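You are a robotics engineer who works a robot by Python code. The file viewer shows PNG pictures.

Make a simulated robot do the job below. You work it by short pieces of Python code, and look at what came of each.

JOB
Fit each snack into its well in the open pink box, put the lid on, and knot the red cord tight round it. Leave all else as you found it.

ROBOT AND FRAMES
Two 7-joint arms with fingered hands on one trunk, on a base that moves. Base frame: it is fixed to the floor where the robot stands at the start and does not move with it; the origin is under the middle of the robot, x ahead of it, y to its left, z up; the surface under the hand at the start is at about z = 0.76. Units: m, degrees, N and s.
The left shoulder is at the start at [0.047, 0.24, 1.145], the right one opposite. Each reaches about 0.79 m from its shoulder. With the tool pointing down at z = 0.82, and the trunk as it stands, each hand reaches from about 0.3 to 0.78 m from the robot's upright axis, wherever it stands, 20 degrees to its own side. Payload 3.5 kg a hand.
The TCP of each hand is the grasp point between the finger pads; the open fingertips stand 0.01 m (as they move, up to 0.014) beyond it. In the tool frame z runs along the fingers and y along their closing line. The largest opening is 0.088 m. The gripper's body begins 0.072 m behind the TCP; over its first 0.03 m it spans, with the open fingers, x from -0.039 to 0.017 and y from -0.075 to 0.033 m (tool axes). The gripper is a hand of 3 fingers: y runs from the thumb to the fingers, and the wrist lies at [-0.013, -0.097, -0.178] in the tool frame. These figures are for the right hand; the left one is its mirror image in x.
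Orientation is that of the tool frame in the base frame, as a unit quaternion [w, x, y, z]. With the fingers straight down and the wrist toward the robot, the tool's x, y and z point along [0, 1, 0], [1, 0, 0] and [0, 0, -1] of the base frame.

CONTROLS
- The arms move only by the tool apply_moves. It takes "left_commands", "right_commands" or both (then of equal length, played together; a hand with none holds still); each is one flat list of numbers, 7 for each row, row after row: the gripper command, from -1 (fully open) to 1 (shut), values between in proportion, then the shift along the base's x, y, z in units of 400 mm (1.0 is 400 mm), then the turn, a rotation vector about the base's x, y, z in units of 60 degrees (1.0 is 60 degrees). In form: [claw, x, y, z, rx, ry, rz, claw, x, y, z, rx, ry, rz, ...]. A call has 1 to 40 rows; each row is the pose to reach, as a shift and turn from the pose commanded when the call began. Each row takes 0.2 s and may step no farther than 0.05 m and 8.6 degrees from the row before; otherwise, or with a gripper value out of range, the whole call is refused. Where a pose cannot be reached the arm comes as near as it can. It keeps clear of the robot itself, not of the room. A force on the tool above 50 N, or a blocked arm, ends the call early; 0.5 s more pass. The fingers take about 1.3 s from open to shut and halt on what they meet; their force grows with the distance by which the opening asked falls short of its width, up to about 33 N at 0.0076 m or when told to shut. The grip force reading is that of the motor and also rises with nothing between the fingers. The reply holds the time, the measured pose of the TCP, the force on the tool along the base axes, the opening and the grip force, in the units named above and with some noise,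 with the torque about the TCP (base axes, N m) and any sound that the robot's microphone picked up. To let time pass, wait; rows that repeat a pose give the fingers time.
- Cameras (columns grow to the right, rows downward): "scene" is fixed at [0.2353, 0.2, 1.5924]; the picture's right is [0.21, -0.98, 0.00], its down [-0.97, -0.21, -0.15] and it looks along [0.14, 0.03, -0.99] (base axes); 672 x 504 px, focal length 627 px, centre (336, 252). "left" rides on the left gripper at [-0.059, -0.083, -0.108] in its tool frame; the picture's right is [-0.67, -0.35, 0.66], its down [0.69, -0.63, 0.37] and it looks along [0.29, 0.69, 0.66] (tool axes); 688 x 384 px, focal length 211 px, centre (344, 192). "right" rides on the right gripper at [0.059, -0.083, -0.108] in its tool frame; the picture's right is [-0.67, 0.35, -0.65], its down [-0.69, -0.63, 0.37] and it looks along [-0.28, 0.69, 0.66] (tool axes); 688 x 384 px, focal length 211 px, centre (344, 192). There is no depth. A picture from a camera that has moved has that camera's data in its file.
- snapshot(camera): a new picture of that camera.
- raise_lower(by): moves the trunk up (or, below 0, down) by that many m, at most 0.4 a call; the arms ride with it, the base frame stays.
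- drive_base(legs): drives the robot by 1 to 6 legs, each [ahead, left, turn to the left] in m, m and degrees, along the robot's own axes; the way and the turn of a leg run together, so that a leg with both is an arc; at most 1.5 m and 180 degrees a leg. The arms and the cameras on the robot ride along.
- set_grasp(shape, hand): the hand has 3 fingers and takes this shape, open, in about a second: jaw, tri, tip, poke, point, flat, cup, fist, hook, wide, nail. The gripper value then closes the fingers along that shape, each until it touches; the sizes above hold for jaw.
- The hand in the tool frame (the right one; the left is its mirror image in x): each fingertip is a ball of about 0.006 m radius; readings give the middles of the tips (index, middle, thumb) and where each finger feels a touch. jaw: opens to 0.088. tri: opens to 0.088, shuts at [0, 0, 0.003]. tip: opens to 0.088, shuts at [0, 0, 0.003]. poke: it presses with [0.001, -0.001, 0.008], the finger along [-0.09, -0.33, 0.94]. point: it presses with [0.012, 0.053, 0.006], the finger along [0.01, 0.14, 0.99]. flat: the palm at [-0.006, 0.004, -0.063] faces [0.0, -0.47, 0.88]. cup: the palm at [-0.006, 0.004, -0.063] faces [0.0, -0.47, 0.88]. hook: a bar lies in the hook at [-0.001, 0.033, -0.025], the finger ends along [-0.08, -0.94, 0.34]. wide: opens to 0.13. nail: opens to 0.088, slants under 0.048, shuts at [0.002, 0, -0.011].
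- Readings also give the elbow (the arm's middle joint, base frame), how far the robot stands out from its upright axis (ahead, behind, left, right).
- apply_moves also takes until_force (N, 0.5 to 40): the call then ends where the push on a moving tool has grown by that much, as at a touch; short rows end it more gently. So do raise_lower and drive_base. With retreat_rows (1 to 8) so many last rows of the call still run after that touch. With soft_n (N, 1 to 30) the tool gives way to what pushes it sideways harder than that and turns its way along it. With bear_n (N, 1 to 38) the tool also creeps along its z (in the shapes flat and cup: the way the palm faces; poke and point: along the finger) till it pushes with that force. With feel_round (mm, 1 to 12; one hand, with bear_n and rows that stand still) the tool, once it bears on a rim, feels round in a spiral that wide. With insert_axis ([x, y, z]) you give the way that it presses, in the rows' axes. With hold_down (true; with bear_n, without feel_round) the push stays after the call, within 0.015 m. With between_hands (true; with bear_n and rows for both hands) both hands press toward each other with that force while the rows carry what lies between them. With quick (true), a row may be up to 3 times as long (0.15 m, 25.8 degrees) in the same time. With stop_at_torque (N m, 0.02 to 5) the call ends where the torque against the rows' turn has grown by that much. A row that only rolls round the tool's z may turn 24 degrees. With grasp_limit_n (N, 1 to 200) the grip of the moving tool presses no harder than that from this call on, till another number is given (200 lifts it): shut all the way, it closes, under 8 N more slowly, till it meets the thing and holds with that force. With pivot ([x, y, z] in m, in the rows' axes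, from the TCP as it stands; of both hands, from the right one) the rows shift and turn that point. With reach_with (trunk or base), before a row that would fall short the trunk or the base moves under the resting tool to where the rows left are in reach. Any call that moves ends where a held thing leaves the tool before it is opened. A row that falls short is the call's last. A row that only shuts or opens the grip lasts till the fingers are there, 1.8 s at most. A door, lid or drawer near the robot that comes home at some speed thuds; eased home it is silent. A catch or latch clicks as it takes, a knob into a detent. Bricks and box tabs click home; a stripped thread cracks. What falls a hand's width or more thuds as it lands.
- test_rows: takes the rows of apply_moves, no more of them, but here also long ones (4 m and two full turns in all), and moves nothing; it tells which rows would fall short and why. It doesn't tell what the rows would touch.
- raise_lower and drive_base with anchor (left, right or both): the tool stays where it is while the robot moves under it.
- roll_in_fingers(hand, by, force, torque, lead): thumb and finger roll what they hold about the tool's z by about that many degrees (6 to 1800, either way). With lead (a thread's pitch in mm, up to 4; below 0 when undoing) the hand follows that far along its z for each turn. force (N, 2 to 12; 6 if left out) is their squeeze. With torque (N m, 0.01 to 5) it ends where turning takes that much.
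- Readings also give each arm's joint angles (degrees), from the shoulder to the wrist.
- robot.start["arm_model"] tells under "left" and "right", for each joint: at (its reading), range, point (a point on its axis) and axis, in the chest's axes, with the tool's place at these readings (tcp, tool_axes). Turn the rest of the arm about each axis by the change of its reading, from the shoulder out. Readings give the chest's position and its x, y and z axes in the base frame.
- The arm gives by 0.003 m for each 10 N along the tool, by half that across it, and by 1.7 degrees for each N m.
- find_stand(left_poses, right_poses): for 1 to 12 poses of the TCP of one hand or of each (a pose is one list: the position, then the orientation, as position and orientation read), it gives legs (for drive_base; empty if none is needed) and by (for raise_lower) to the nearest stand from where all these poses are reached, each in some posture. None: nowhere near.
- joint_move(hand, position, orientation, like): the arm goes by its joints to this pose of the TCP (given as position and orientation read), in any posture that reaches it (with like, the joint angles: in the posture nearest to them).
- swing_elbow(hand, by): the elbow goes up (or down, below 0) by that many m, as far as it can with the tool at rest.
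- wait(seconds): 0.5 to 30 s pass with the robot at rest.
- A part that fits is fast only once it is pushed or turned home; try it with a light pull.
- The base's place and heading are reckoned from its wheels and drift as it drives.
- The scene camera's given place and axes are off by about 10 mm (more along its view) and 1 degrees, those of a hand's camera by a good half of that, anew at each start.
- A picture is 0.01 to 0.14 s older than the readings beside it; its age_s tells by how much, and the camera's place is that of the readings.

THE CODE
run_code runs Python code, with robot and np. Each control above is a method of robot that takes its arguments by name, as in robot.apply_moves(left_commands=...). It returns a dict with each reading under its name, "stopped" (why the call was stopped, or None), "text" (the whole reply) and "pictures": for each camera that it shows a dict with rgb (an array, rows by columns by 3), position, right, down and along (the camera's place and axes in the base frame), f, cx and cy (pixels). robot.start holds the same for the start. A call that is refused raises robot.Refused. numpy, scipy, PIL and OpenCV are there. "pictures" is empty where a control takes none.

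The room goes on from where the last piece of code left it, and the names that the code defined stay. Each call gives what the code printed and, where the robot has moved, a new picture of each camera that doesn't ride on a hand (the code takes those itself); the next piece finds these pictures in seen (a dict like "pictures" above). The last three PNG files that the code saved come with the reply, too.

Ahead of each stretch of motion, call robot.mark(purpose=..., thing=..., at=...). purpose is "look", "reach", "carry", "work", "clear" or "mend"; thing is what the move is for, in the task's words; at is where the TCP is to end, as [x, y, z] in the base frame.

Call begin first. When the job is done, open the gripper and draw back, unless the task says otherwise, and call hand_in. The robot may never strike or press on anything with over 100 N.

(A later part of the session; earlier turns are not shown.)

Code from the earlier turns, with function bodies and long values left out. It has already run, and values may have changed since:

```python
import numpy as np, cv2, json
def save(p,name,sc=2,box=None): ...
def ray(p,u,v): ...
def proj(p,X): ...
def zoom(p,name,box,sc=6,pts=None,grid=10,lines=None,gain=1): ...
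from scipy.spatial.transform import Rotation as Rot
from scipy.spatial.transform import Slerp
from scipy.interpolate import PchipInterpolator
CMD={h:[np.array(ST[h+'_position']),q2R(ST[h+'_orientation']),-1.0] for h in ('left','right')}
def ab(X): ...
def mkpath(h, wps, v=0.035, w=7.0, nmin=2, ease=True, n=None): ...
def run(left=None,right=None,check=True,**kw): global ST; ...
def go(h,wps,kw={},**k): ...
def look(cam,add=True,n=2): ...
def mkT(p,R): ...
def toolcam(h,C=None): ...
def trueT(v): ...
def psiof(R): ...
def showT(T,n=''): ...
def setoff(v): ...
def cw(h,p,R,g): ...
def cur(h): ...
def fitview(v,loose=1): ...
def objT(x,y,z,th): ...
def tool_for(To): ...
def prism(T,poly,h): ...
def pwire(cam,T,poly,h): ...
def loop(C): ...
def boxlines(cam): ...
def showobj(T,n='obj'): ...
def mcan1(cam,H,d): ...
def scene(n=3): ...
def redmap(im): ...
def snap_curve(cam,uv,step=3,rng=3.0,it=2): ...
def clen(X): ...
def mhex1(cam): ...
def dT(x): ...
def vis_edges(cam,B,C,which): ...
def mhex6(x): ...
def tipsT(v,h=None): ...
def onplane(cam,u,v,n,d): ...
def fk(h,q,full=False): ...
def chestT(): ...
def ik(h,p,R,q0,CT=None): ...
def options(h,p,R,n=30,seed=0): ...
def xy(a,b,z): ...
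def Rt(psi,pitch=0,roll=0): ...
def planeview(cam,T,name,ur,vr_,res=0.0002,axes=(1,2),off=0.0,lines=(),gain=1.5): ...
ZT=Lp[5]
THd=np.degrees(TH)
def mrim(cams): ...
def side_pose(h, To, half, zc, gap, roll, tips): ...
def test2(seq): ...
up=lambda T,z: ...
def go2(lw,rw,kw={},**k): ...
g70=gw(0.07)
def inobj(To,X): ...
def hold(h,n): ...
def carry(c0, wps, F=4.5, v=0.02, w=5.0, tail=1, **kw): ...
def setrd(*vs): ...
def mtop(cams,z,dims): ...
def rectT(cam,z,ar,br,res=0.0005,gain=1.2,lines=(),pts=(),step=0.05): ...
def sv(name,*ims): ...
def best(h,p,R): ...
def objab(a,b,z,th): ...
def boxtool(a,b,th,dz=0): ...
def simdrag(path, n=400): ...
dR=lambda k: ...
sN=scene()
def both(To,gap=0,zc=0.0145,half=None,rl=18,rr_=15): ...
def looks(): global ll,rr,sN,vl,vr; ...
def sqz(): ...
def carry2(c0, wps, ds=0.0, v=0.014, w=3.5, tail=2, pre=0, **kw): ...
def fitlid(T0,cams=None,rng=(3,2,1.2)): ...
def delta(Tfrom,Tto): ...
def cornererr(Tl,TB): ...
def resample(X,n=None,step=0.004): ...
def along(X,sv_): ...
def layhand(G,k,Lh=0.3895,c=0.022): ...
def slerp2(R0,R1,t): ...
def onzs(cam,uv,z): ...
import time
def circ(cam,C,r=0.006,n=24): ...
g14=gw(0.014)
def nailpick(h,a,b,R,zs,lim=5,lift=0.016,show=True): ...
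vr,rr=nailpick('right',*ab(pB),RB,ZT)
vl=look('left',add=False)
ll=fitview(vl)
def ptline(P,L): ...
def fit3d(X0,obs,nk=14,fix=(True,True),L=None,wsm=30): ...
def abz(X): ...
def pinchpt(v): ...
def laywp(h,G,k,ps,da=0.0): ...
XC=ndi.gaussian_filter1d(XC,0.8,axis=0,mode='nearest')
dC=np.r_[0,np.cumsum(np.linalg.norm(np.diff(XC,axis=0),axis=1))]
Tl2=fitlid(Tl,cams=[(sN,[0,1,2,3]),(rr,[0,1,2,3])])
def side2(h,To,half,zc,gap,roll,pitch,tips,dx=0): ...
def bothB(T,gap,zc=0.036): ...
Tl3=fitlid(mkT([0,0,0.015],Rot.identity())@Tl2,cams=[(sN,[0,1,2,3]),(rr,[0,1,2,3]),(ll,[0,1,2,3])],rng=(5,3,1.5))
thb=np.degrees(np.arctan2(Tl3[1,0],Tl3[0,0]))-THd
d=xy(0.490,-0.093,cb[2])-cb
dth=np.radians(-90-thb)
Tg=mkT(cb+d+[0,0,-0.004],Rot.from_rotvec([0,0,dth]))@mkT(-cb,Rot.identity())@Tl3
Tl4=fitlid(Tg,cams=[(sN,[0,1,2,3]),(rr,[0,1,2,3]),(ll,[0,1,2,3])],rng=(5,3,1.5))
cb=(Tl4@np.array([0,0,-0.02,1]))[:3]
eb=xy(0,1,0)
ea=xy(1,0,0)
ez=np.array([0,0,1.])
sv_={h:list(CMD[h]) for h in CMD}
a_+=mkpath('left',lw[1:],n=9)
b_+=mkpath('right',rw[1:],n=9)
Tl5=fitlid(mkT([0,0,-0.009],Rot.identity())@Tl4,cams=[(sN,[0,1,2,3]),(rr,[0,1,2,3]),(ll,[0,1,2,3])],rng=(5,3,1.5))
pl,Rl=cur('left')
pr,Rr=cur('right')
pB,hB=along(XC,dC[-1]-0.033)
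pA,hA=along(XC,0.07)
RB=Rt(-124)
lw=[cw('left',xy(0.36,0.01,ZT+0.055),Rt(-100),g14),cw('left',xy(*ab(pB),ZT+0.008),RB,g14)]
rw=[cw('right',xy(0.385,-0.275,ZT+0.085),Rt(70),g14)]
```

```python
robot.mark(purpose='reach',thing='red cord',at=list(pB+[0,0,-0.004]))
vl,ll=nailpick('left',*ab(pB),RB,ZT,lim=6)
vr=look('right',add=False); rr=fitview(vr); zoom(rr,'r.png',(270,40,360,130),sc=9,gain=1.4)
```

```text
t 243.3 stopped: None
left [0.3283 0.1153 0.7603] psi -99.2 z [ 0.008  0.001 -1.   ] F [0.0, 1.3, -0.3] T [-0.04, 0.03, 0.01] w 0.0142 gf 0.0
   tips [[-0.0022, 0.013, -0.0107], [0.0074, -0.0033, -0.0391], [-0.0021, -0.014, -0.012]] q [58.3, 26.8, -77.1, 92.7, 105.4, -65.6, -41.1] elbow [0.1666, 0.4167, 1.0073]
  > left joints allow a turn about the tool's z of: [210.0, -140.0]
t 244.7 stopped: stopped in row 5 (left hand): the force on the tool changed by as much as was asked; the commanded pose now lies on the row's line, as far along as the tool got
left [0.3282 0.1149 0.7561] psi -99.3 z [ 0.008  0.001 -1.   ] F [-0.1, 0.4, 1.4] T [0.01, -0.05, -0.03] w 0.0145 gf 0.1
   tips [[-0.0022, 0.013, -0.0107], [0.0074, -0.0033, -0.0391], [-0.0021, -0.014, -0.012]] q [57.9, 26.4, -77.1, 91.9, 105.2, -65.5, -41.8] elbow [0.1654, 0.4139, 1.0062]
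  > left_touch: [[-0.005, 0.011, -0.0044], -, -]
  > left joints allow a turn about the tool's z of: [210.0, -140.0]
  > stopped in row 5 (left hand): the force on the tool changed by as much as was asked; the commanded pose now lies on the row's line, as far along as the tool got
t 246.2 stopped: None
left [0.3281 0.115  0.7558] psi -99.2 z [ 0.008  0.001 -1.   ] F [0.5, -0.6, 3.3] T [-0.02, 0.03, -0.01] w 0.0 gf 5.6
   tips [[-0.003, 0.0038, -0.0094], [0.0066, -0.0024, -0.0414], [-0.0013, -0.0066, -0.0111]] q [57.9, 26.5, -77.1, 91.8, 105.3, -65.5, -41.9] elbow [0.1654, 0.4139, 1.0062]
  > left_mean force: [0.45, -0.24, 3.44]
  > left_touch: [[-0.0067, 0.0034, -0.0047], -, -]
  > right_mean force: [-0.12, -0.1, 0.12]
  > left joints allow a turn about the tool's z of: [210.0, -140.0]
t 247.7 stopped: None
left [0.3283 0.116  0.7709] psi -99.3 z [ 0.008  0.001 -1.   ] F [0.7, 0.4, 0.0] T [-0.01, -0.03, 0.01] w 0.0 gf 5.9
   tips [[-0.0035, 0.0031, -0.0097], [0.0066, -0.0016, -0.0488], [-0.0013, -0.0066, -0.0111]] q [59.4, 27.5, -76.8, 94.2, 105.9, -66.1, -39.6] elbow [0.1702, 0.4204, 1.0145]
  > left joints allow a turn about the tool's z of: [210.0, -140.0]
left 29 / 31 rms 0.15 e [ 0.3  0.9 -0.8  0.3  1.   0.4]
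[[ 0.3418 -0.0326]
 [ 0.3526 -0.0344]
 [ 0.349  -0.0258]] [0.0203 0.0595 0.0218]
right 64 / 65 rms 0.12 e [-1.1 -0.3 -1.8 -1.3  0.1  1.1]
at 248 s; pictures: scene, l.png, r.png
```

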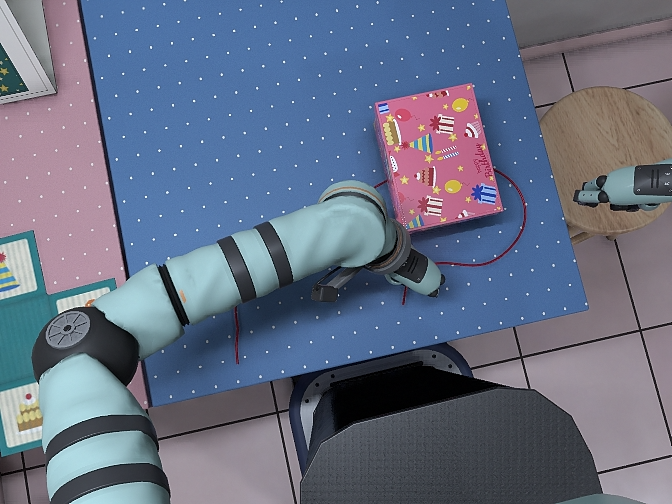

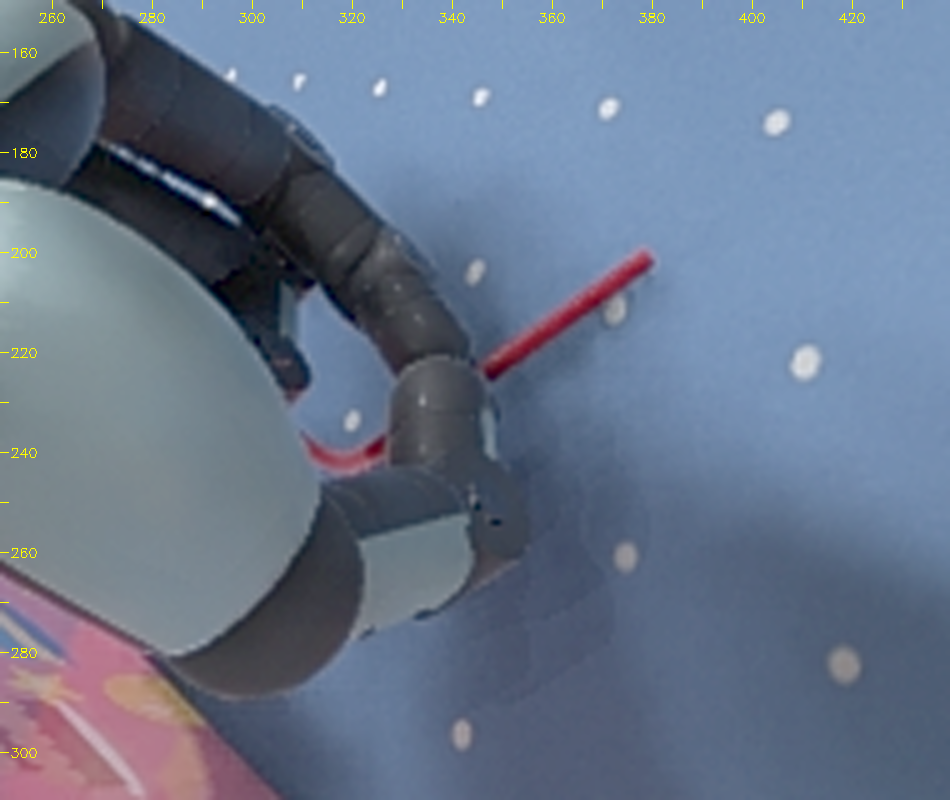

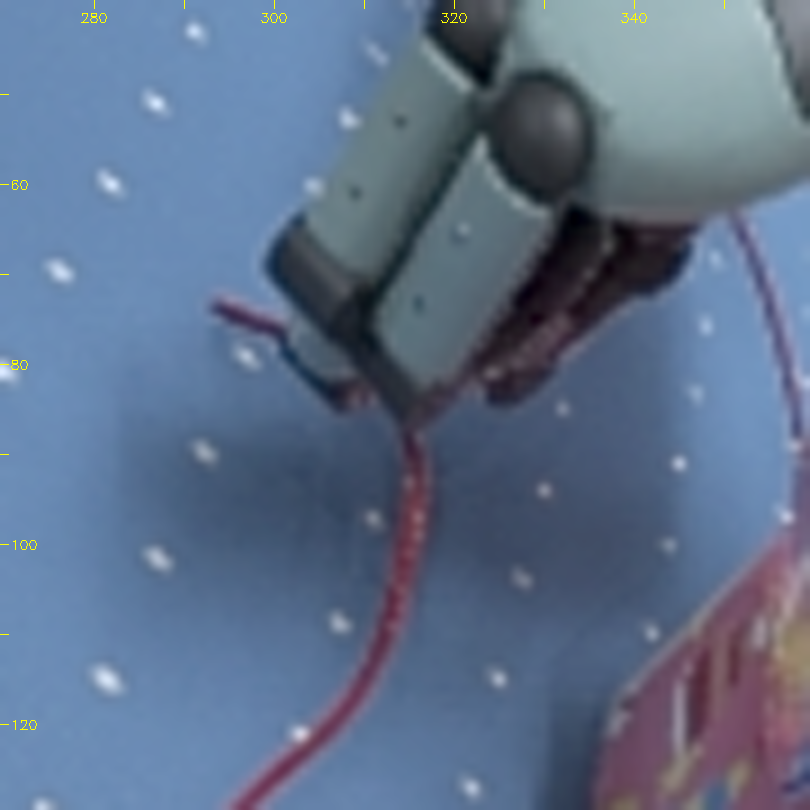

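```python
setoff(vl)
BC=np.array([0.4914,-0.0943]); ZL2=ZT+0.0812
def L3(u,v,h): return xy(BC[0]+v,BC[1]+u,ZL2+h)
PIN={'left':np.array([-0.002,-0.0015,-0.005]),'right':np.array([0.003,-0.0005,-0.005])}
def pw(h,P,R,g=1.0): return cw(h,np.array(P)-R.apply(PIN[h]),R,g)
ER=L3(-0.0645,-0.002,0.0015); EL=L3(0.0645,-0.001,0.0015)
def linept(el,sw,Ln):  # elevation and sweep (positive: to the far side) of the line from the right top edge
    e,s_=np.radians(el),np.radians(sw); return ER+Ln*(np.cos(e)*np.cos(s_)*eb+np.cos(e)*np.sin(s_)*ea+np.sin(e)*ez)
lw=[pw('left',xy(0.355,-0.08,ZT+0.09),Rt(-115)),pw('left',xy(0.375,-0.15,ZT+0.19),Rt(-100)),pw('left',xy(0.44,-0.18,ZT+0.28),Rt(-95)),pw('left',xy(0.485,-0.155,ZT+0.317),Rt(-95)),pw('left',linept(75,0,0.235),Rt(-100)),pw('left',linept(60,0,0.235),Rt(-105))]
robot.mark(purpose='carry',thing='red cord',at=list(linept(60,0,0.235)))
go('left',lw,v=0.028)
time.sleep(0.5)
looks(); setoff(vl); setoff(vr)
save(rr,'r.png'); save(ll,'l.png')
```

```text
off left [ 0.1857  0.264  -0.4771] [ 0.0229  0.2039 -0.3302]
t 252.4 stopped: None
left [0.4635 0.1644 1.0426] psi -80.1 z [ 0.001 -0.006 -1.   ] F [-0.8, -1.3, -0.5] T [0.01, 0.02, -0.04] w 0.0 gf 6.2
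   tips [[-0.0035, 0.0031, -0.0097], [0.0066, -0.0016, -0.0488], [-0.0013, -0.0066, -0.0111]] q [85.8, 31.6, -56.6, 83.3, 131.3, -87.8, -14.1] elbow [0.2256, 0.4237, 1.1599]
  > left joints allow a turn about the tool's z of: [50.0, -160.0]
left 119 / 126 rms 0.09 e [-0.4  0.8  0.9  0.5 -0.9  0.4]
right 79 / 79 rms 0.10 e [-1.1 -0.4 -1.7 -1.1  0.2  1.1]
off left [-0.7332 -0.7149 -0.2355] [-0.3108  0.2067 -0.2934]
off right [-0.8883  0.6102  0.0652] [0.2792 0.1286 0.0189]
at 252 s; pictures: scene, r.png, l.png
```

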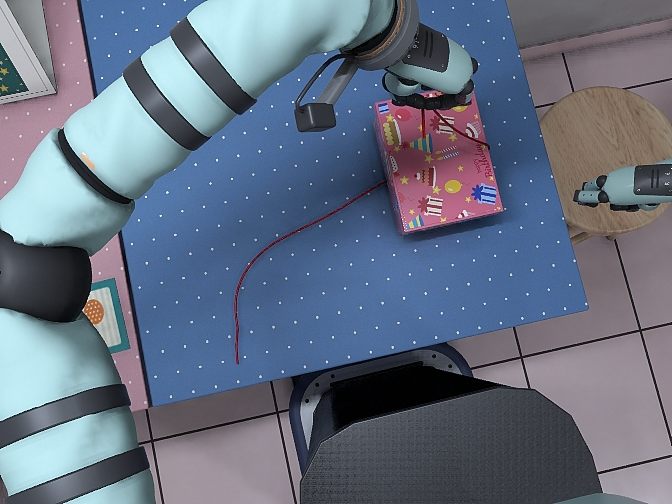

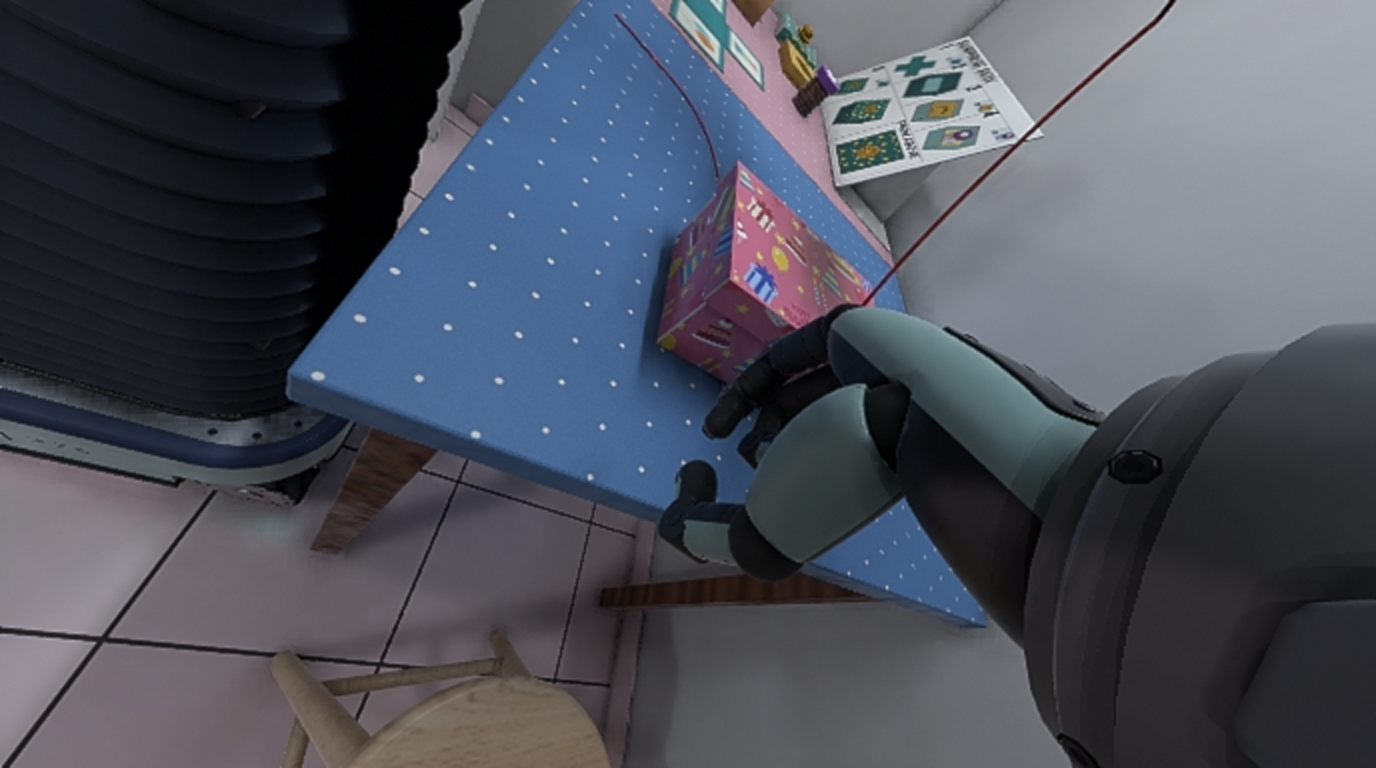

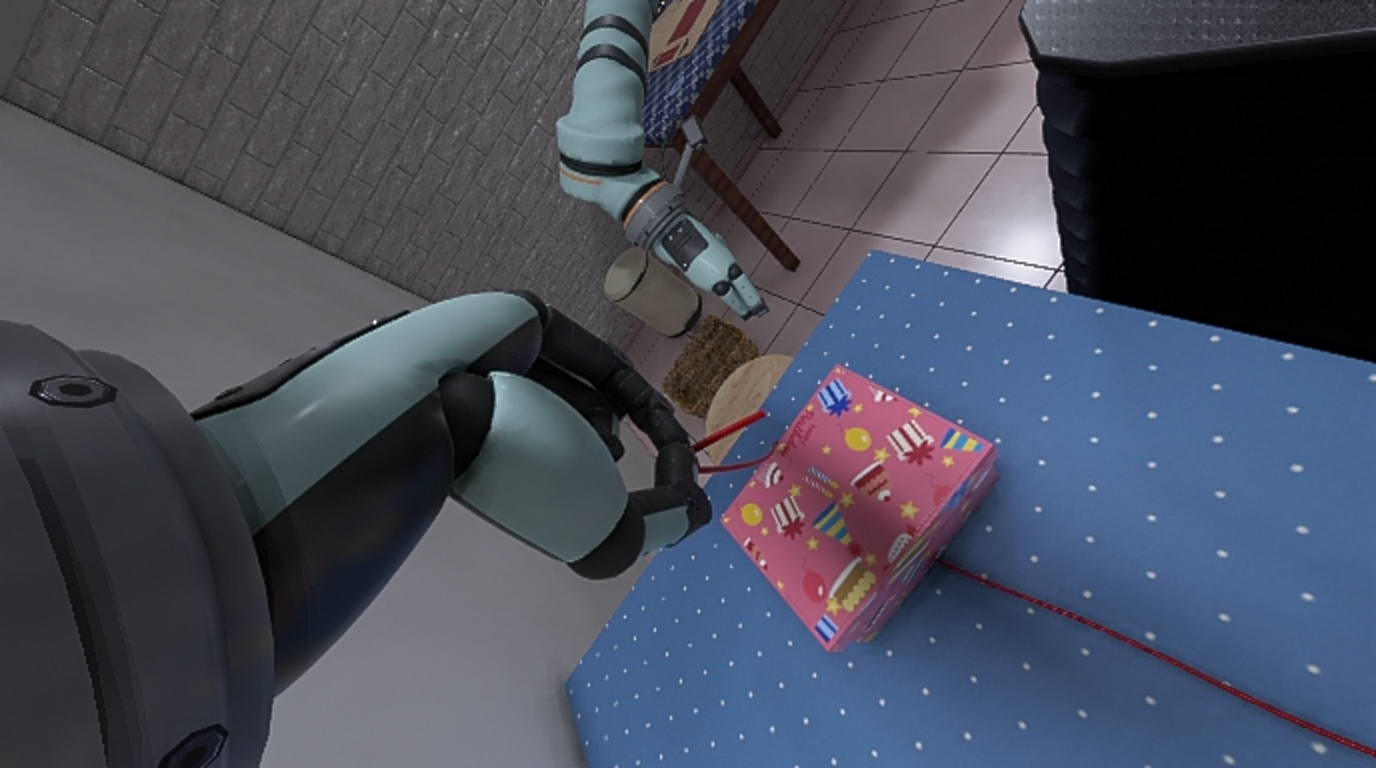

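```python
pA,hA=along(XC,0.072); RA=Rt(82)
robot.mark(purpose='reach',thing='red cord',at=list(pA+[0,0,-0.004]))
go('right',[cw('right',xy(0.375,-0.10,ZT+0.105),Rt(75),g14),cw('right',xy(0.365,0.10,ZT+0.075),Rt(78),g14),cw('right',xy(*ab(pA),ZT+0.008)-RA.apply([0.003,0,0]),RA,g14)],v=0.035)
looks(); setoff(vl); setoff(vr)
print(abz(tipsT(vr)))
save(rr,'r.png'); save(ll,'l.png')
```

```text
t 256.8 stopped: None
right [0.2487 0.3345 0.7679] psi 106.2 z [-0.004  0.001 -1.   ] F [-0.6, 0.7, 0.5] T [-0.03, 0.03, 0.02] w 0.0154 gf 0.0
   tips [[0.0022, 0.013, -0.0118], [-0.007, -0.0026, -0.0393], [0.0009, -0.0139, -0.0118]] q [49.2, -0.4, -64.2, 78.6, 58.7, -66.5, 13.4] elbow [0.3311, -0.0428, 0.9527]
  > right joints allow a turn about the tool's z of: [40.0, -60.0]
left 102 / 110 rms 0.09 e [ 0.   0.7 -0.5  2.1  1.3  1.4]
right 58 / 60 rms 0.17 e [-0.6  0.1 -1.7  0.   0.4  0.1]
off left [-1.933   0.9316  0.363 ] [-0.3572  0.2076 -0.2858]
off right [ 0.1296  1.1526 -0.8342] [ 0.293   0.2187 -0.2905]
[[0.3645 0.2133 0.0189]
 [0.3714 0.1965 0.0464]
 [0.3619 0.1865 0.0189]]
at 257 s; pictures: scene, r.png, l.png
```

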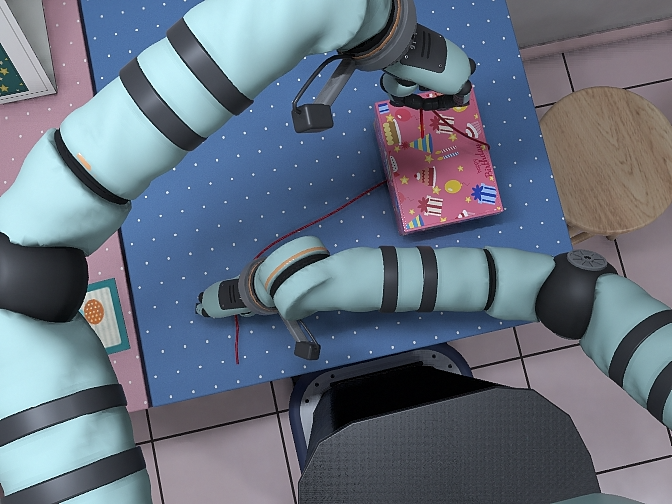

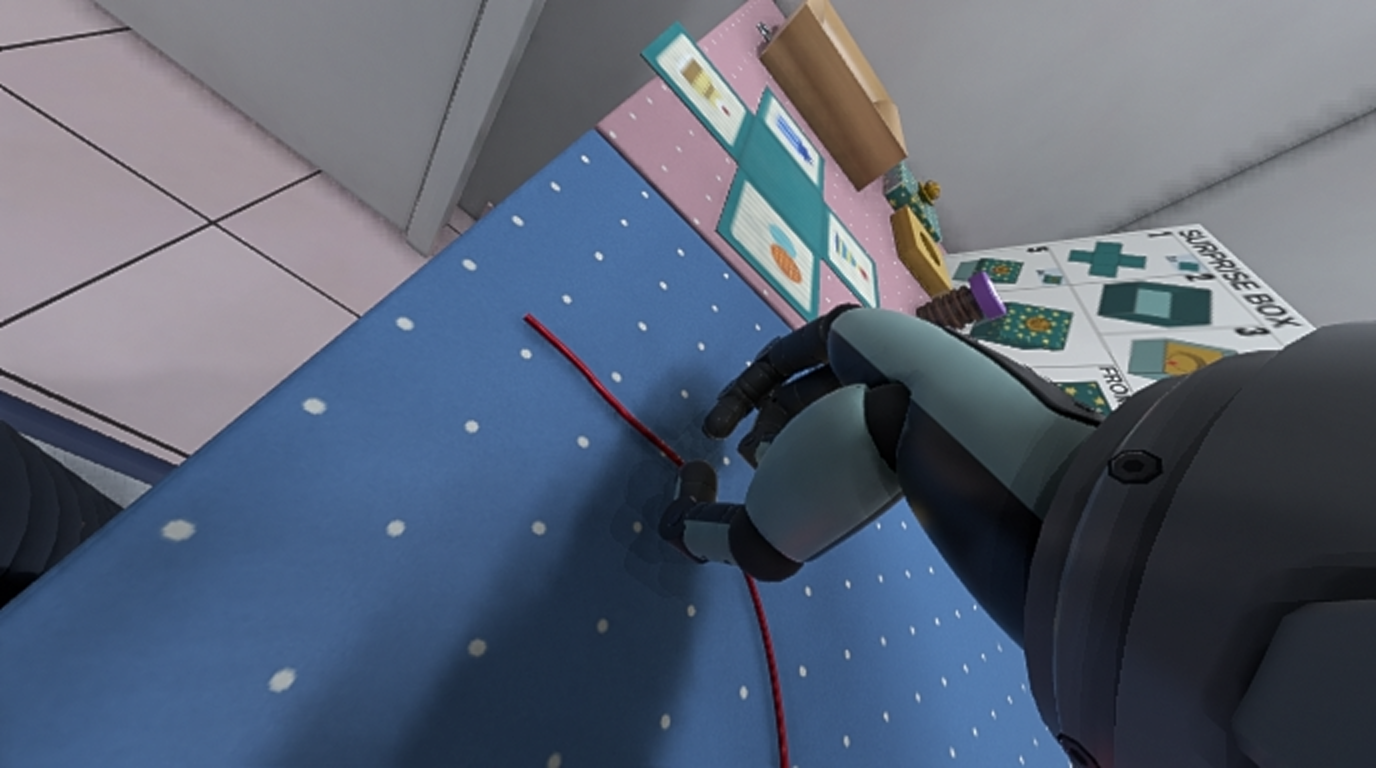

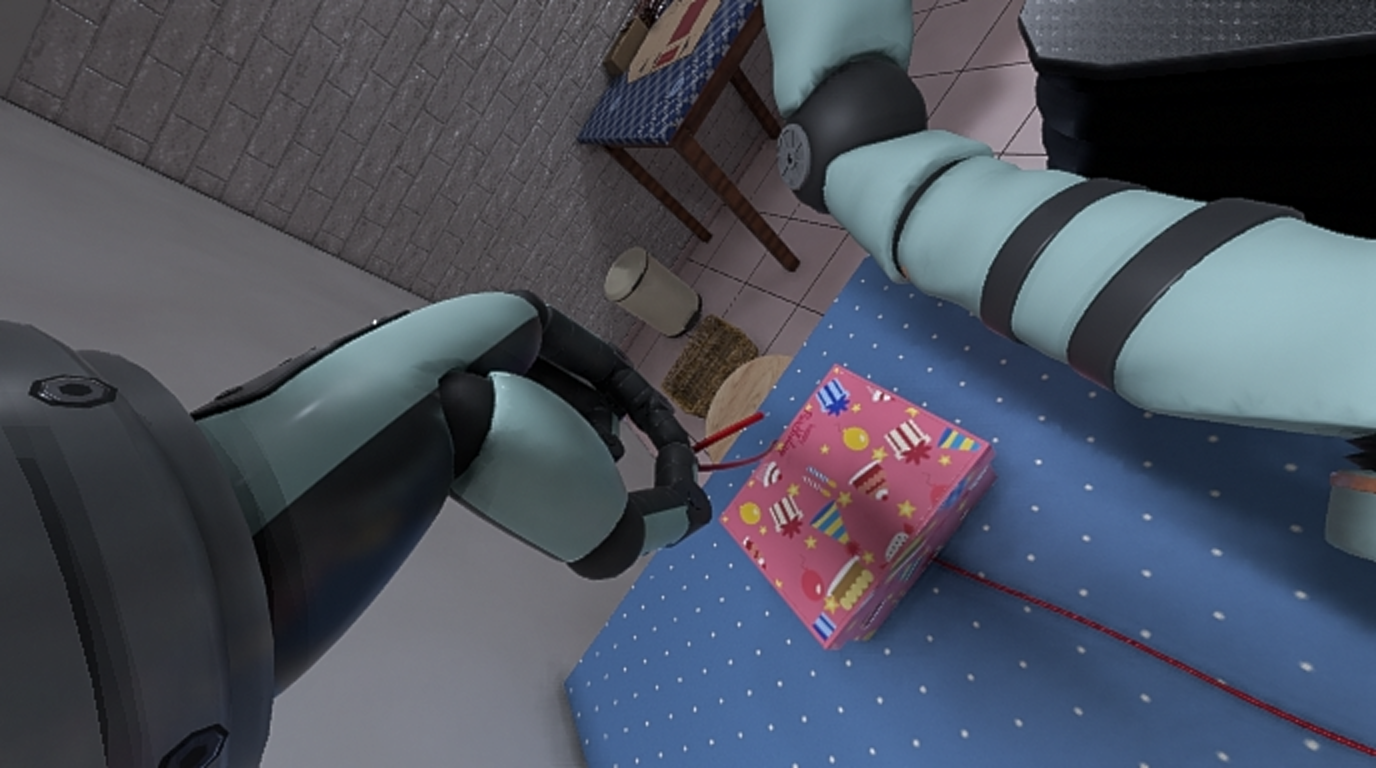

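```python
q=xy(*ab(pA),0)-RA.apply([0.003,0,0])
vr,rr=nailpick('right',*ab(q),RA,ZT,lim=6)
zoom(rr,'r.png',(230,130,440,330),sc=5,gain=1.6)
```

```text
t 257.6 stopped: None
right [0.2469 0.3324 0.7597] psi 106.8 z [-0.004 -0.001 -1.   ] F [0.4, -0.6, 0.0] T [-0.02, -0.02, -0.01] w 0.0154 gf 0.1
   tips [[0.0022, 0.013, -0.0118], [-0.007, -0.0026, -0.0393], [0.0009, -0.0139, -0.0118]] q [48.8, -0.6, -64.7, 77.4, 58.7, -65.2, 11.8] elbow [0.3301, -0.044, 0.9481]
  > right joints allow a turn about the tool's z of: [40.0, -60.0]
t 259.2 stopped: stopped in row 5 (right hand): the force on the tool changed by as much as was asked; the commanded pose now lies on the row's line, as far along as the tool got
right [0.2463 0.3342 0.7562] psi 106.8 z [-0.006  0.001 -1.   ] F [1.0, -0.7, 2.9] T [0.03, 0.04, -0.01] w 0.014 gf 0.0
   tips [[0.0034, 0.0136, -0.0096], [-0.007, -0.0026, -0.0393], [0.0021, -0.0134, -0.0106]] q [48.5, -0.8, -64.9, 76.8, 58.3, -64.4, 11.3] elbow [0.3242, -0.0412, 0.9491]
  > right_touch: [[0.0061, 0.0092, -0.004], -, -]
  > right joints allow a turn about the tool's z of: [40.0, -50.0]
  > stopped in row 5 (right hand): the force on the tool changed by as much as was asked; the commanded pose now lies on the row's line, as far along as the tool got
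t 260.9 stopped: None
right [0.2469 0.3321 0.7556] psi 106.8 z [-0.004 -0.001 -1.   ] F [0.3, -0.1, 2.3] T [-0.02, -0.01, -0.01] w 0.0 gf 5.6
   tips [[0.0038, 0.0032, -0.0097], [-0.0077, -0.0031, -0.0434], [0.0025, -0.0071, -0.0107]] q [48.4, -0.7, -64.9, 77.0, 58.2, -64.6, 11.5] elbow [0.3242, -0.0412, 0.9491]
  > left_mean force: [-0.11, 0.21, -0.11]
  > right_mean force: [0.01, 0.12, 4.21]
  > right_touch: [[0.0062, 0.0005, -0.0042], -, [-0.0016, -0.0028, -0.0035]]
  > right joints allow a turn about the tool's z of: [40.0, -50.0]
t 262.2 stopped: None
right [0.2462 0.3328 0.7696] psi 106.8 z [-0.004 -0.001 -1.   ] F [-0.3, 0.3, 1.1] T [-0.02, 0.0, 0.0] w 0.0 gf 5.5
   tips [[0.0038, 0.0032, -0.0097], [-0.007, -0.0022, -0.0487], [0.0025, -0.0071, -0.0107]] q [49.3, -0.2, -64.3, 79.4, 59.2, -67.2, 13.6] elbow [0.331, -0.0418, 0.9518]
  > right joints allow a turn about the tool's z of: [40.0, -60.0]
right 59 / 60 rms 0.23 e [-1.5  0.4 -1.3 -1.8 -0.2 -0.5]
[[0.3591 0.203 ]
 [0.3691 0.1962]
 [0.3589 0.1926]] [0.0189 0.0579 0.0199]
at 262 s; pictures: scene, r.png
```

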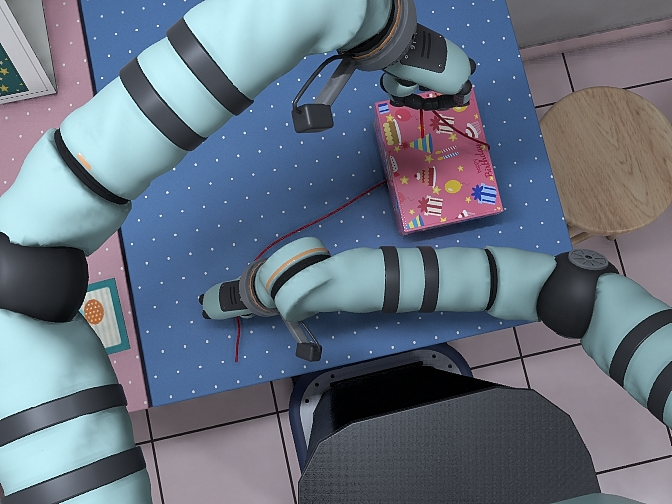

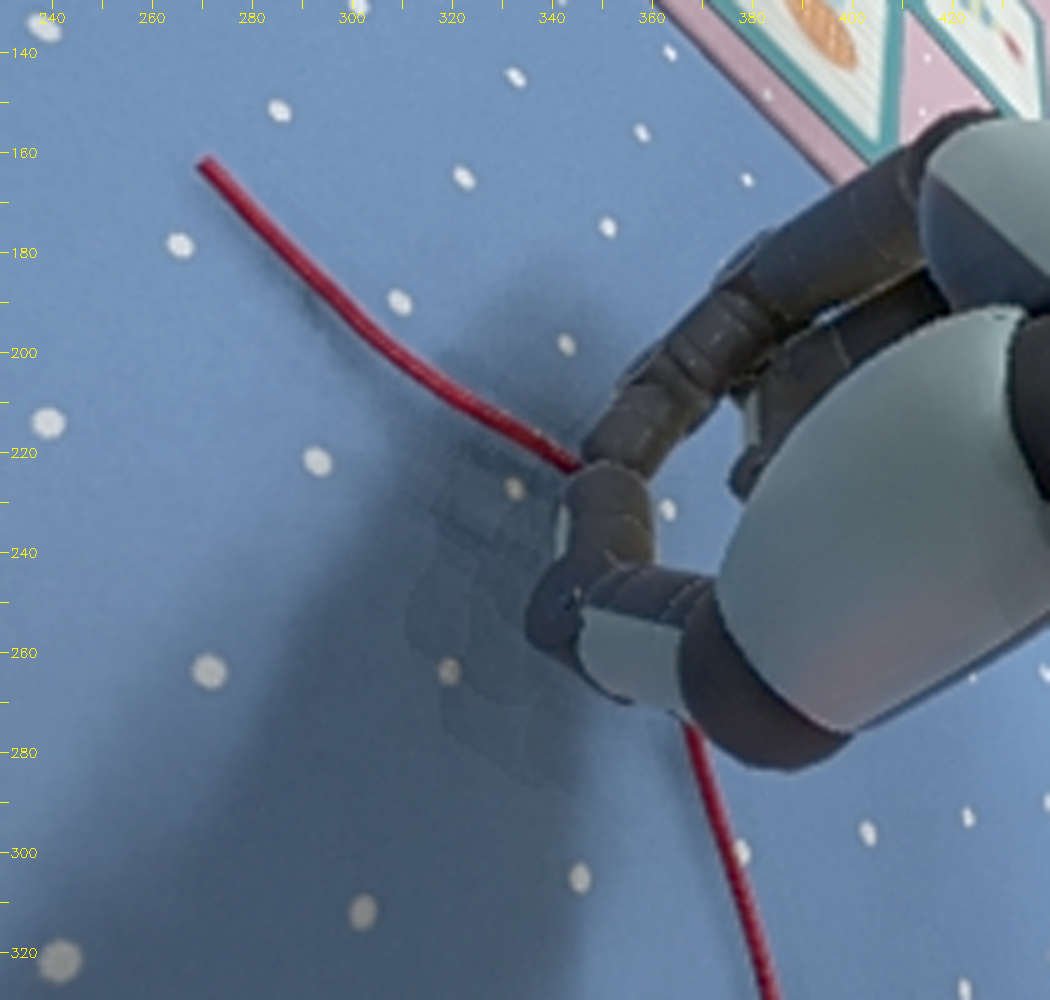

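```python
setoff(vr)
def seq2(lws,rws,ns):
    # both hands pass their waypoints at the same rows; smooth through them
    t=np.r_[0,np.cumsum(ns)].astype(float); N=int(t[-1]); st=np.ones(N); st[[0,-1]]=0.4; st[[1,-2]]=0.75; u=np.cumsum(st)/st.sum()*t[-1]; out={}
    for h,w in (('left',lws),('right',rws)):
        if w is None: continue
        P_=np.array([CMD[h][0]]+[a[0] for a in w]); sl=Slerp(t,Rot.concatenate([CMD[h][1]]+[a[1] for a in w])); G=[CMD[h][2]]+[a[2] for a in w]
        f=PchipInterpolator(t,P_); out[h]=[(f(x),sl(min(x,t[-1])),float(np.interp(x,t,G))) for x in u]
    return out
RL=Rt(-105); RR=Rt(90)
lw=[pw('left',linept(45,22,0.235),RL),pw('left',linept(31,25,0.235),RL),pw('left',linept(29,25,0.235),RL),pw('left',linept(22,16,0.235),RL),pw('left',linept(15,2,0.235),RL)]
rw=[pw('right',L3(0.23,-0.095,0.04),Rt(85)),pw('right',L3(0.15,-0.055,0.15),Rt(88)),pw('right',L3(0.07,-0.025,0.192),RR),pw('right',L3(0.0,-0.012,0.183),RR),pw('right',L3(-0.04,0.0,0.16),RR)]
robot.mark(purpose='work',thing='red cord',at=list(L3(-0.04,0.0,0.16)))
run(**seq2(lw,rw,[6,6,4,4,4]))
time.sleep(0.5)
looks(); setoff(vl); setoff(vr)
save(rr,'r.png'); save(ll,'l.png'); zoom(sN,'s.png',(300,40,560,260),sc=4,gain=1.2)
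```

```text
off right [-0.5557  0.0731 -1.7373] [-0.0264 -0.1333  0.0262]
t 267.9 stopped: None
left [0.4248 0.2674 0.8998] psi -80.1 z [-0.004  0.002 -1.   ] F [0.4, -0.4, -0.9] T [-0.02, -0.02, 0.01] w 0.0 gf 5.8
   tips [[-0.0035, 0.0031, -0.0097], [0.0066, -0.0016, -0.0488], [-0.0013, -0.0066, -0.0111]] q [64.0, 40.1, -54.6, 86.8, 123.1, -84.9, -31.8] elbow [0.151, 0.4741, 1.0751]
right [0.5061 0.0841 0.9983] psi 114.6 z [ 0.005 -0.005 -1.   ] F [-0.5, -0.8, -0.2] T [0.05, -0.02, 0.03] w 0.0 gf 5.7
   tips [[0.0038, 0.0032, -0.0097], [-0.007, -0.0022, -0.0487], [0.0025, -0.0071, -0.0107]] q [55.6, 50.6, -30.6, 102.1, 125.2, -100.4, -5.8] elbow [0.4552, -0.2514, 1.0754]
  > left joints allow a turn about the tool's z of: [210.0, -140.0]
  > right joints allow a turn about the tool's z of: [130.0, -50.0]
left 153 / 155 rms 0.12 e [ 0.9  0.1 -1.5  2.1 -1.4  0.3]
right 161 / 170 rms 0.10 e [-1.  -0.8 -0.4  1.1 -0.9  0.7]
off left [-2.9074 -0.0687  0.7121] [-0.2738  0.4268 -0.2737]
off right [ 0.1472 -0.1848 -0.6079] [-0.1188 -0.4788 -0.0071]
at 268 s; pictures: scene, r.png, l.png, s.png
```

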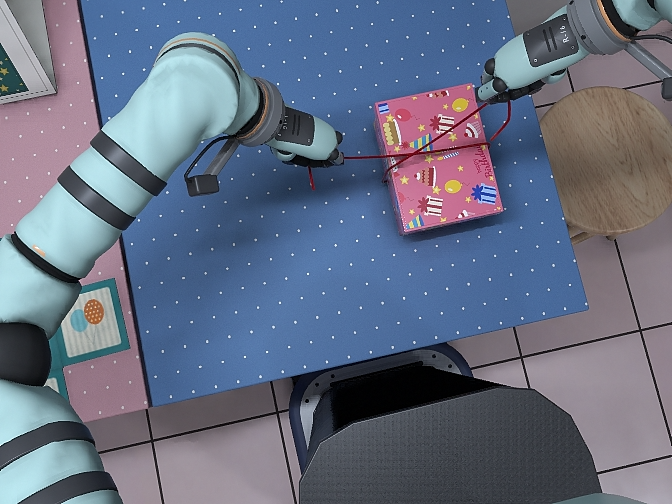

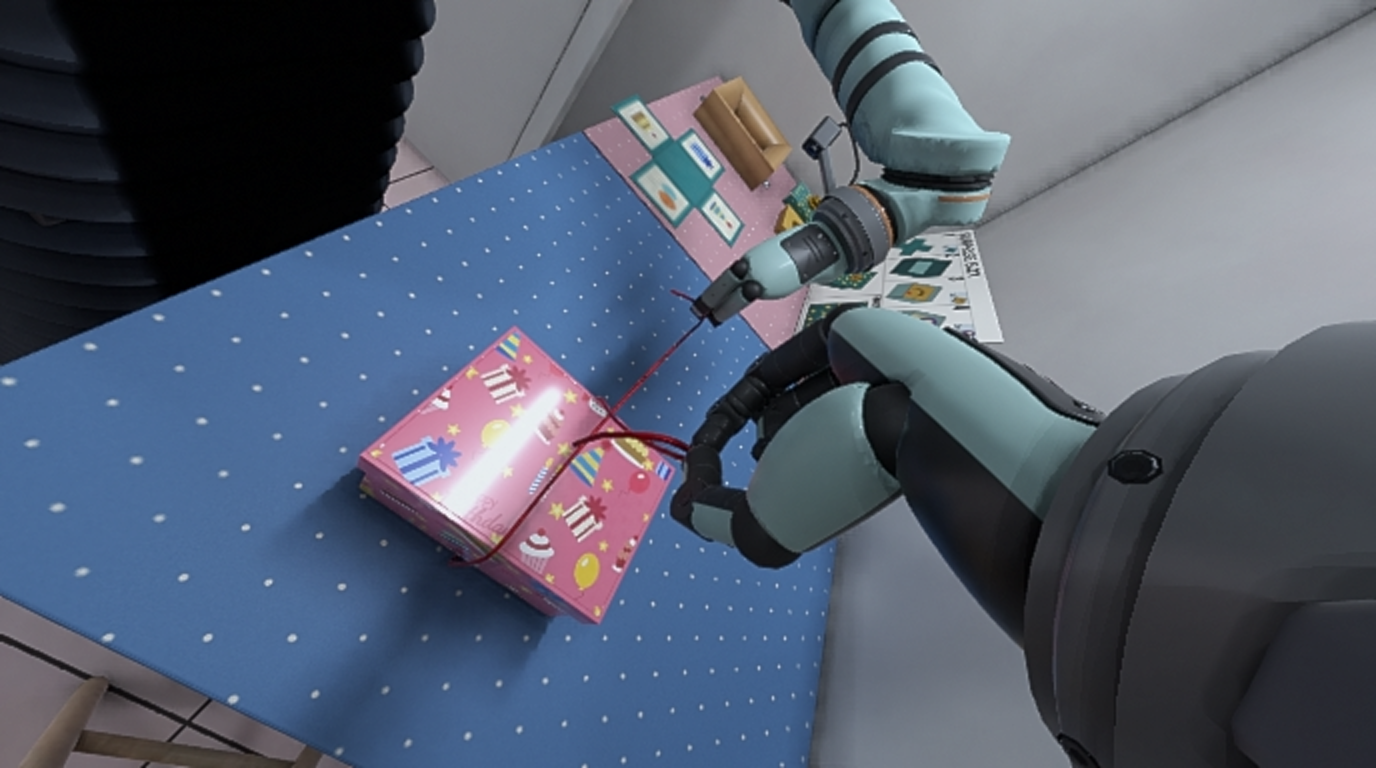

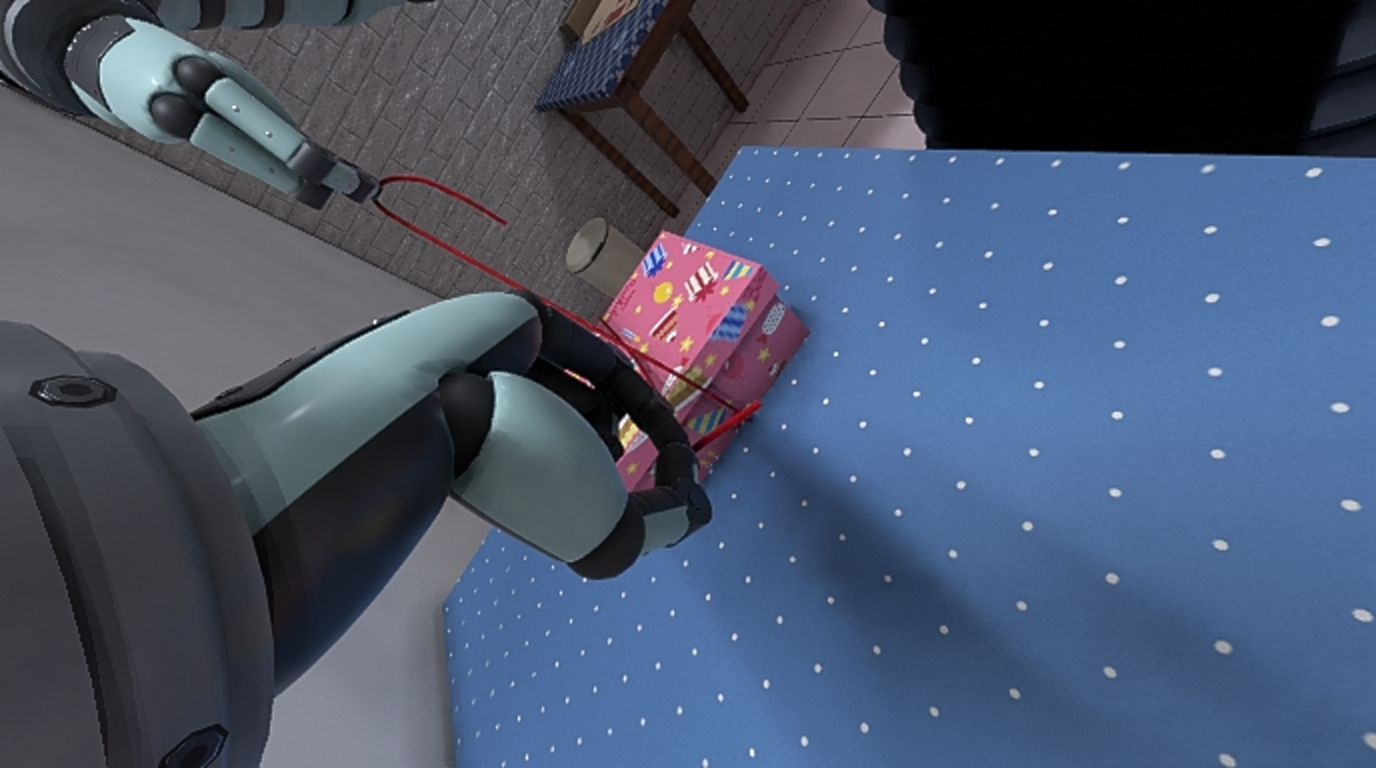

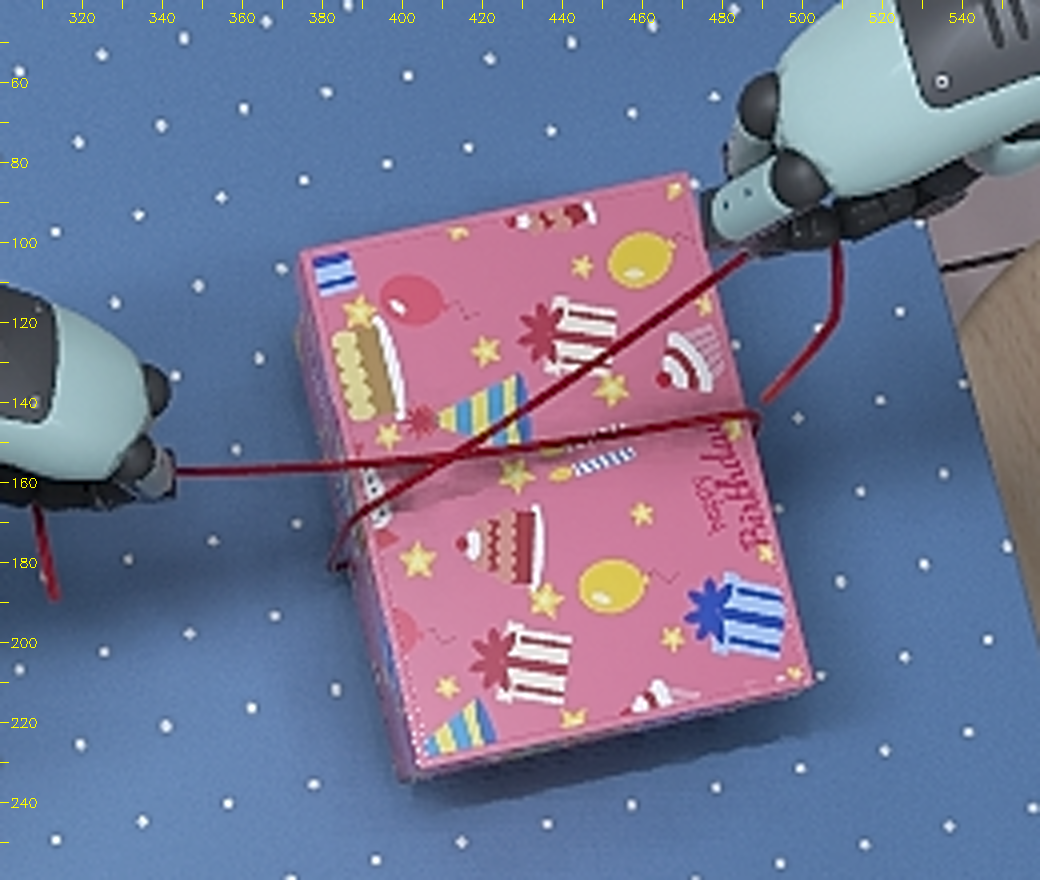

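```python
def uvh(X): X=np.asarray(X); q=ab(X)-BC; return np.stack([q[...,1],q[...,0],X[...,2]-ZL2],-1)
def tri3(obs):
    A=np.zeros((3,3)); b=np.zeros(3)
    for cam,(u,v) in obs:
        o,d=ray(cam,u,v); d=d/np.linalg.norm(d); M=np.eye(3)-np.outer(d,d); A+=M; b+=M@o
    X=np.linalg.solve(A,b); print('res',[round(float(np.linalg.norm(proj(c,X)-np.array(q))),1) for c,q in obs],uvh(X).round(4)); return X
tip=tri3([(sN,(490.3,139.5)),(ll,(252.7,111.5)),(rr,(287,221.5))])
PL,PR=pinchpt(vl),pinchpt(vr); print(uvh(PL),uvh(PR))
f2=lambda a:np.array(a)/2-0.25; f4=lambda a:np.array(a)/4+[300-0.375,40-0.375]
XT=fit3d(np.linspace(PR,tip,10),[(sN,f4([(837,250),(838,285),(835,312),(815,345),(790,372),(765,400)])),(ll,f2([(385,181),(400,178),(420,179),(445,189),(475,204),(503,221)])),(rr,f2([(683,447),(660,438),(630,434),(600,436),(578,442)]))],nk=5,wsm=10)
print(uvh(XT[::20]).round(4))
XBl=fit3d(np.linspace(L3(-0.0645,0.003,0.003),PL,10),[(sN,f4([(750,414),(700,420),(600,437),(500,451),(400,461),(300,467),(200,471)])),(rr,f2([(490,556),(520,522),(560,470),(612,412),(650,372),(695,325)]))],nk=5,fix=(False,True),wsm=30)
print(uvh(XBl[::20]).round(4))
zoom(rr,'r.png',(190,150,370,320),sc=6,gain=1.1)
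```

```text
res [0.3, 0.2, 0.4] [-0.0354 -0.0227  0.102 ]
[0.1622 0.0043 0.0631] [-0.042   0.0004  0.1613]
rms [0.27, 0.32, 0.14] len 0.0707
[[-0.042   0.0004  0.1617]
 [-0.0428 -0.0083  0.1593]
 [-0.0428 -0.0142  0.1532]
 [-0.0421 -0.0178  0.145 ]
 [-0.0408 -0.0199  0.136 ]
 [-0.0391 -0.0212  0.1274]
 [-0.0374 -0.0219  0.1191]
 [-0.036  -0.0224  0.1107]]
rms [0.18, 0.63] len 0.2426
[[-0.0659  0.0007 -0.0033]
 [-0.0355  0.0024 -0.0025]
 [-0.0052  0.0033  0.    ]
 [ 0.0249  0.0041  0.0046]
 [ 0.0546  0.0055  0.0114]
 [ 0.0838  0.0078  0.0205]
 [ 0.1119  0.0096  0.0323]
 [ 0.1386  0.0089  0.0468]]
at 268 s; pictures: r.png
```

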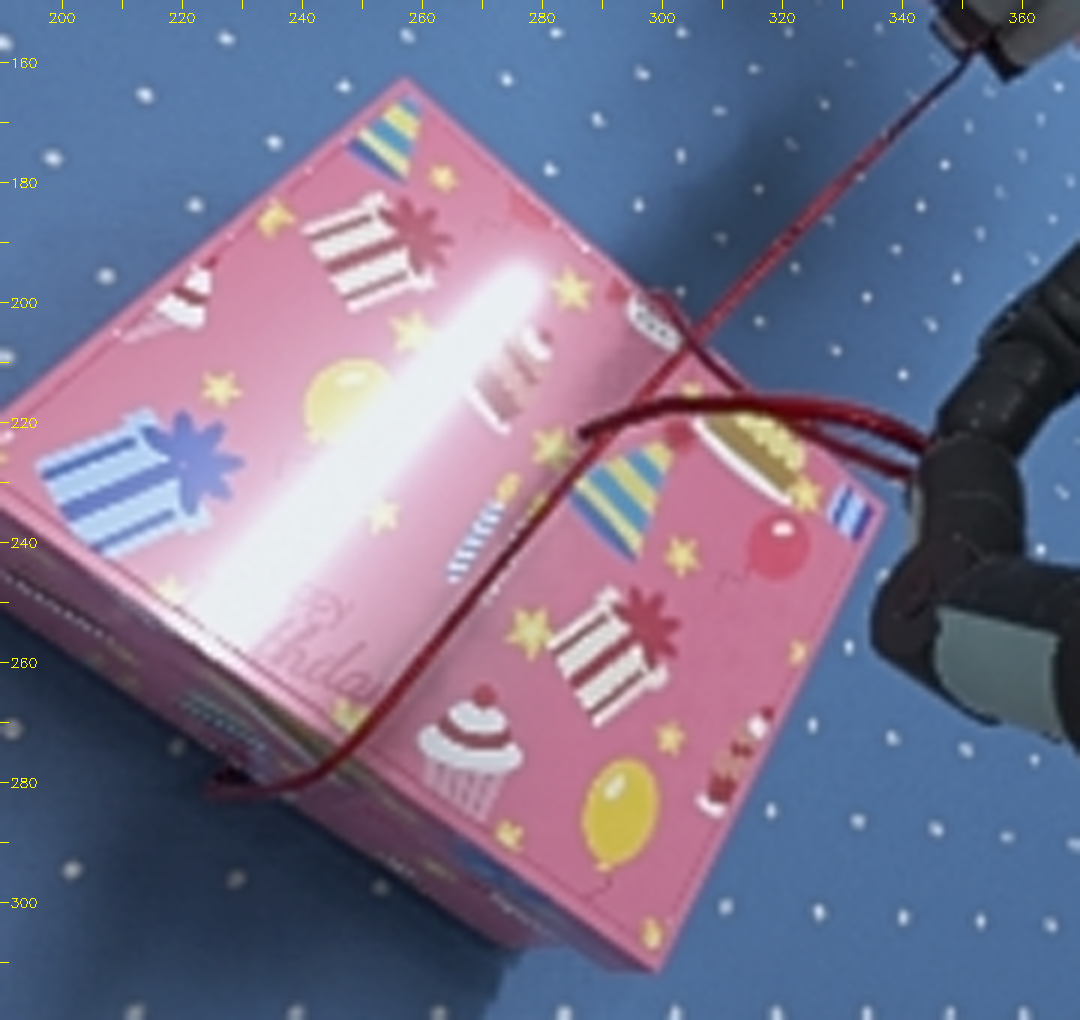

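```python
ER=L3(-0.0645,0.001,0.0015)
lw=[pw('left',linept(17,-3,0.238),RL),pw('left',linept(20,-9,0.240),RL),pw('left',linept(22,-12,0.241),RL),pw('left',linept(23,-13,0.242),RL),pw('left',linept(24,-14,0.242),RL)]
rw=[pw('right',L3(-0.035,0.03,0.12),RR),pw('right',L3(-0.026,0.037,0.066),RR),pw('right',L3(-0.023,0.052,0.045),RR),pw('right',L3(-0.021,0.069,0.025),RR),pw('right',L3(-0.02,0.079,0.010),RR)]
robot.mark(purpose='work',thing='red cord',at=list(L3(-0.02,0.079,0.005)))
run(**seq2(lw,rw,[4,4,2,2,2]))
time.sleep(0.5)
looks(); setoff(vl); setoff(vr)
save(rr,'r.png'); save(ll,'l.png'); zoom(sN,'s.png',(300,40,560,260),sc=4,gain=1.2)
```

```text
t 271.8 stopped: None
left [0.3793 0.2328 0.9345] psi -80.1 z [ 0.004  0.004 -1.   ] F [0.4, 0.1, 0.5] T [-0.03, 0.03, 0.02] w 0.0 gf 6.0
   tips [[-0.0035, 0.0031, -0.0097], [0.0066, -0.0016, -0.0488], [-0.0013, -0.0066, -0.0111]] q [65.4, 46.1, -55.9, 104.2, 120.9, -80.8, -19.8] elbow [0.1383, 0.4929, 1.093]
right [0.5679 0.1367 0.8467] psi 114.5 z [-0.003  0.003 -1.   ] F [-0.4, 0.1, -1.1] T [-0.04, 0.01, -0.03] w 0.0 gf 5.8
   tips [[0.0038, 0.0032, -0.0097], [-0.007, -0.0022, -0.0487], [0.0025, -0.0071, -0.0107]] q [52.7, 31.0, -32.1, 69.3, 108.5, -93.3, -33.5] elbow [0.433, -0.1693, 1.01]
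  > left joints allow a turn about the tool's z of: [80.0, -130.0]
  > right joints allow a turn about the tool's z of: [180.0, -50.0]
left 140 / 150 rms 0.11 e [ 1.   1.2 -1.1 -0.  -0.9  0. ]
right 102 / 103 rms 0.13 e [-0.6 -0.3 -1.2 -0.1  2.   0.2]
off left [-0.9984 -0.4205  0.4038] [-0.0941  0.1905 -0.2819]
off right [-1.809   0.3954 -1.2146] [ 0.0457 -0.3494  0.0503]
at 272 s; pictures: scene, r.png, l.png, s.png
```

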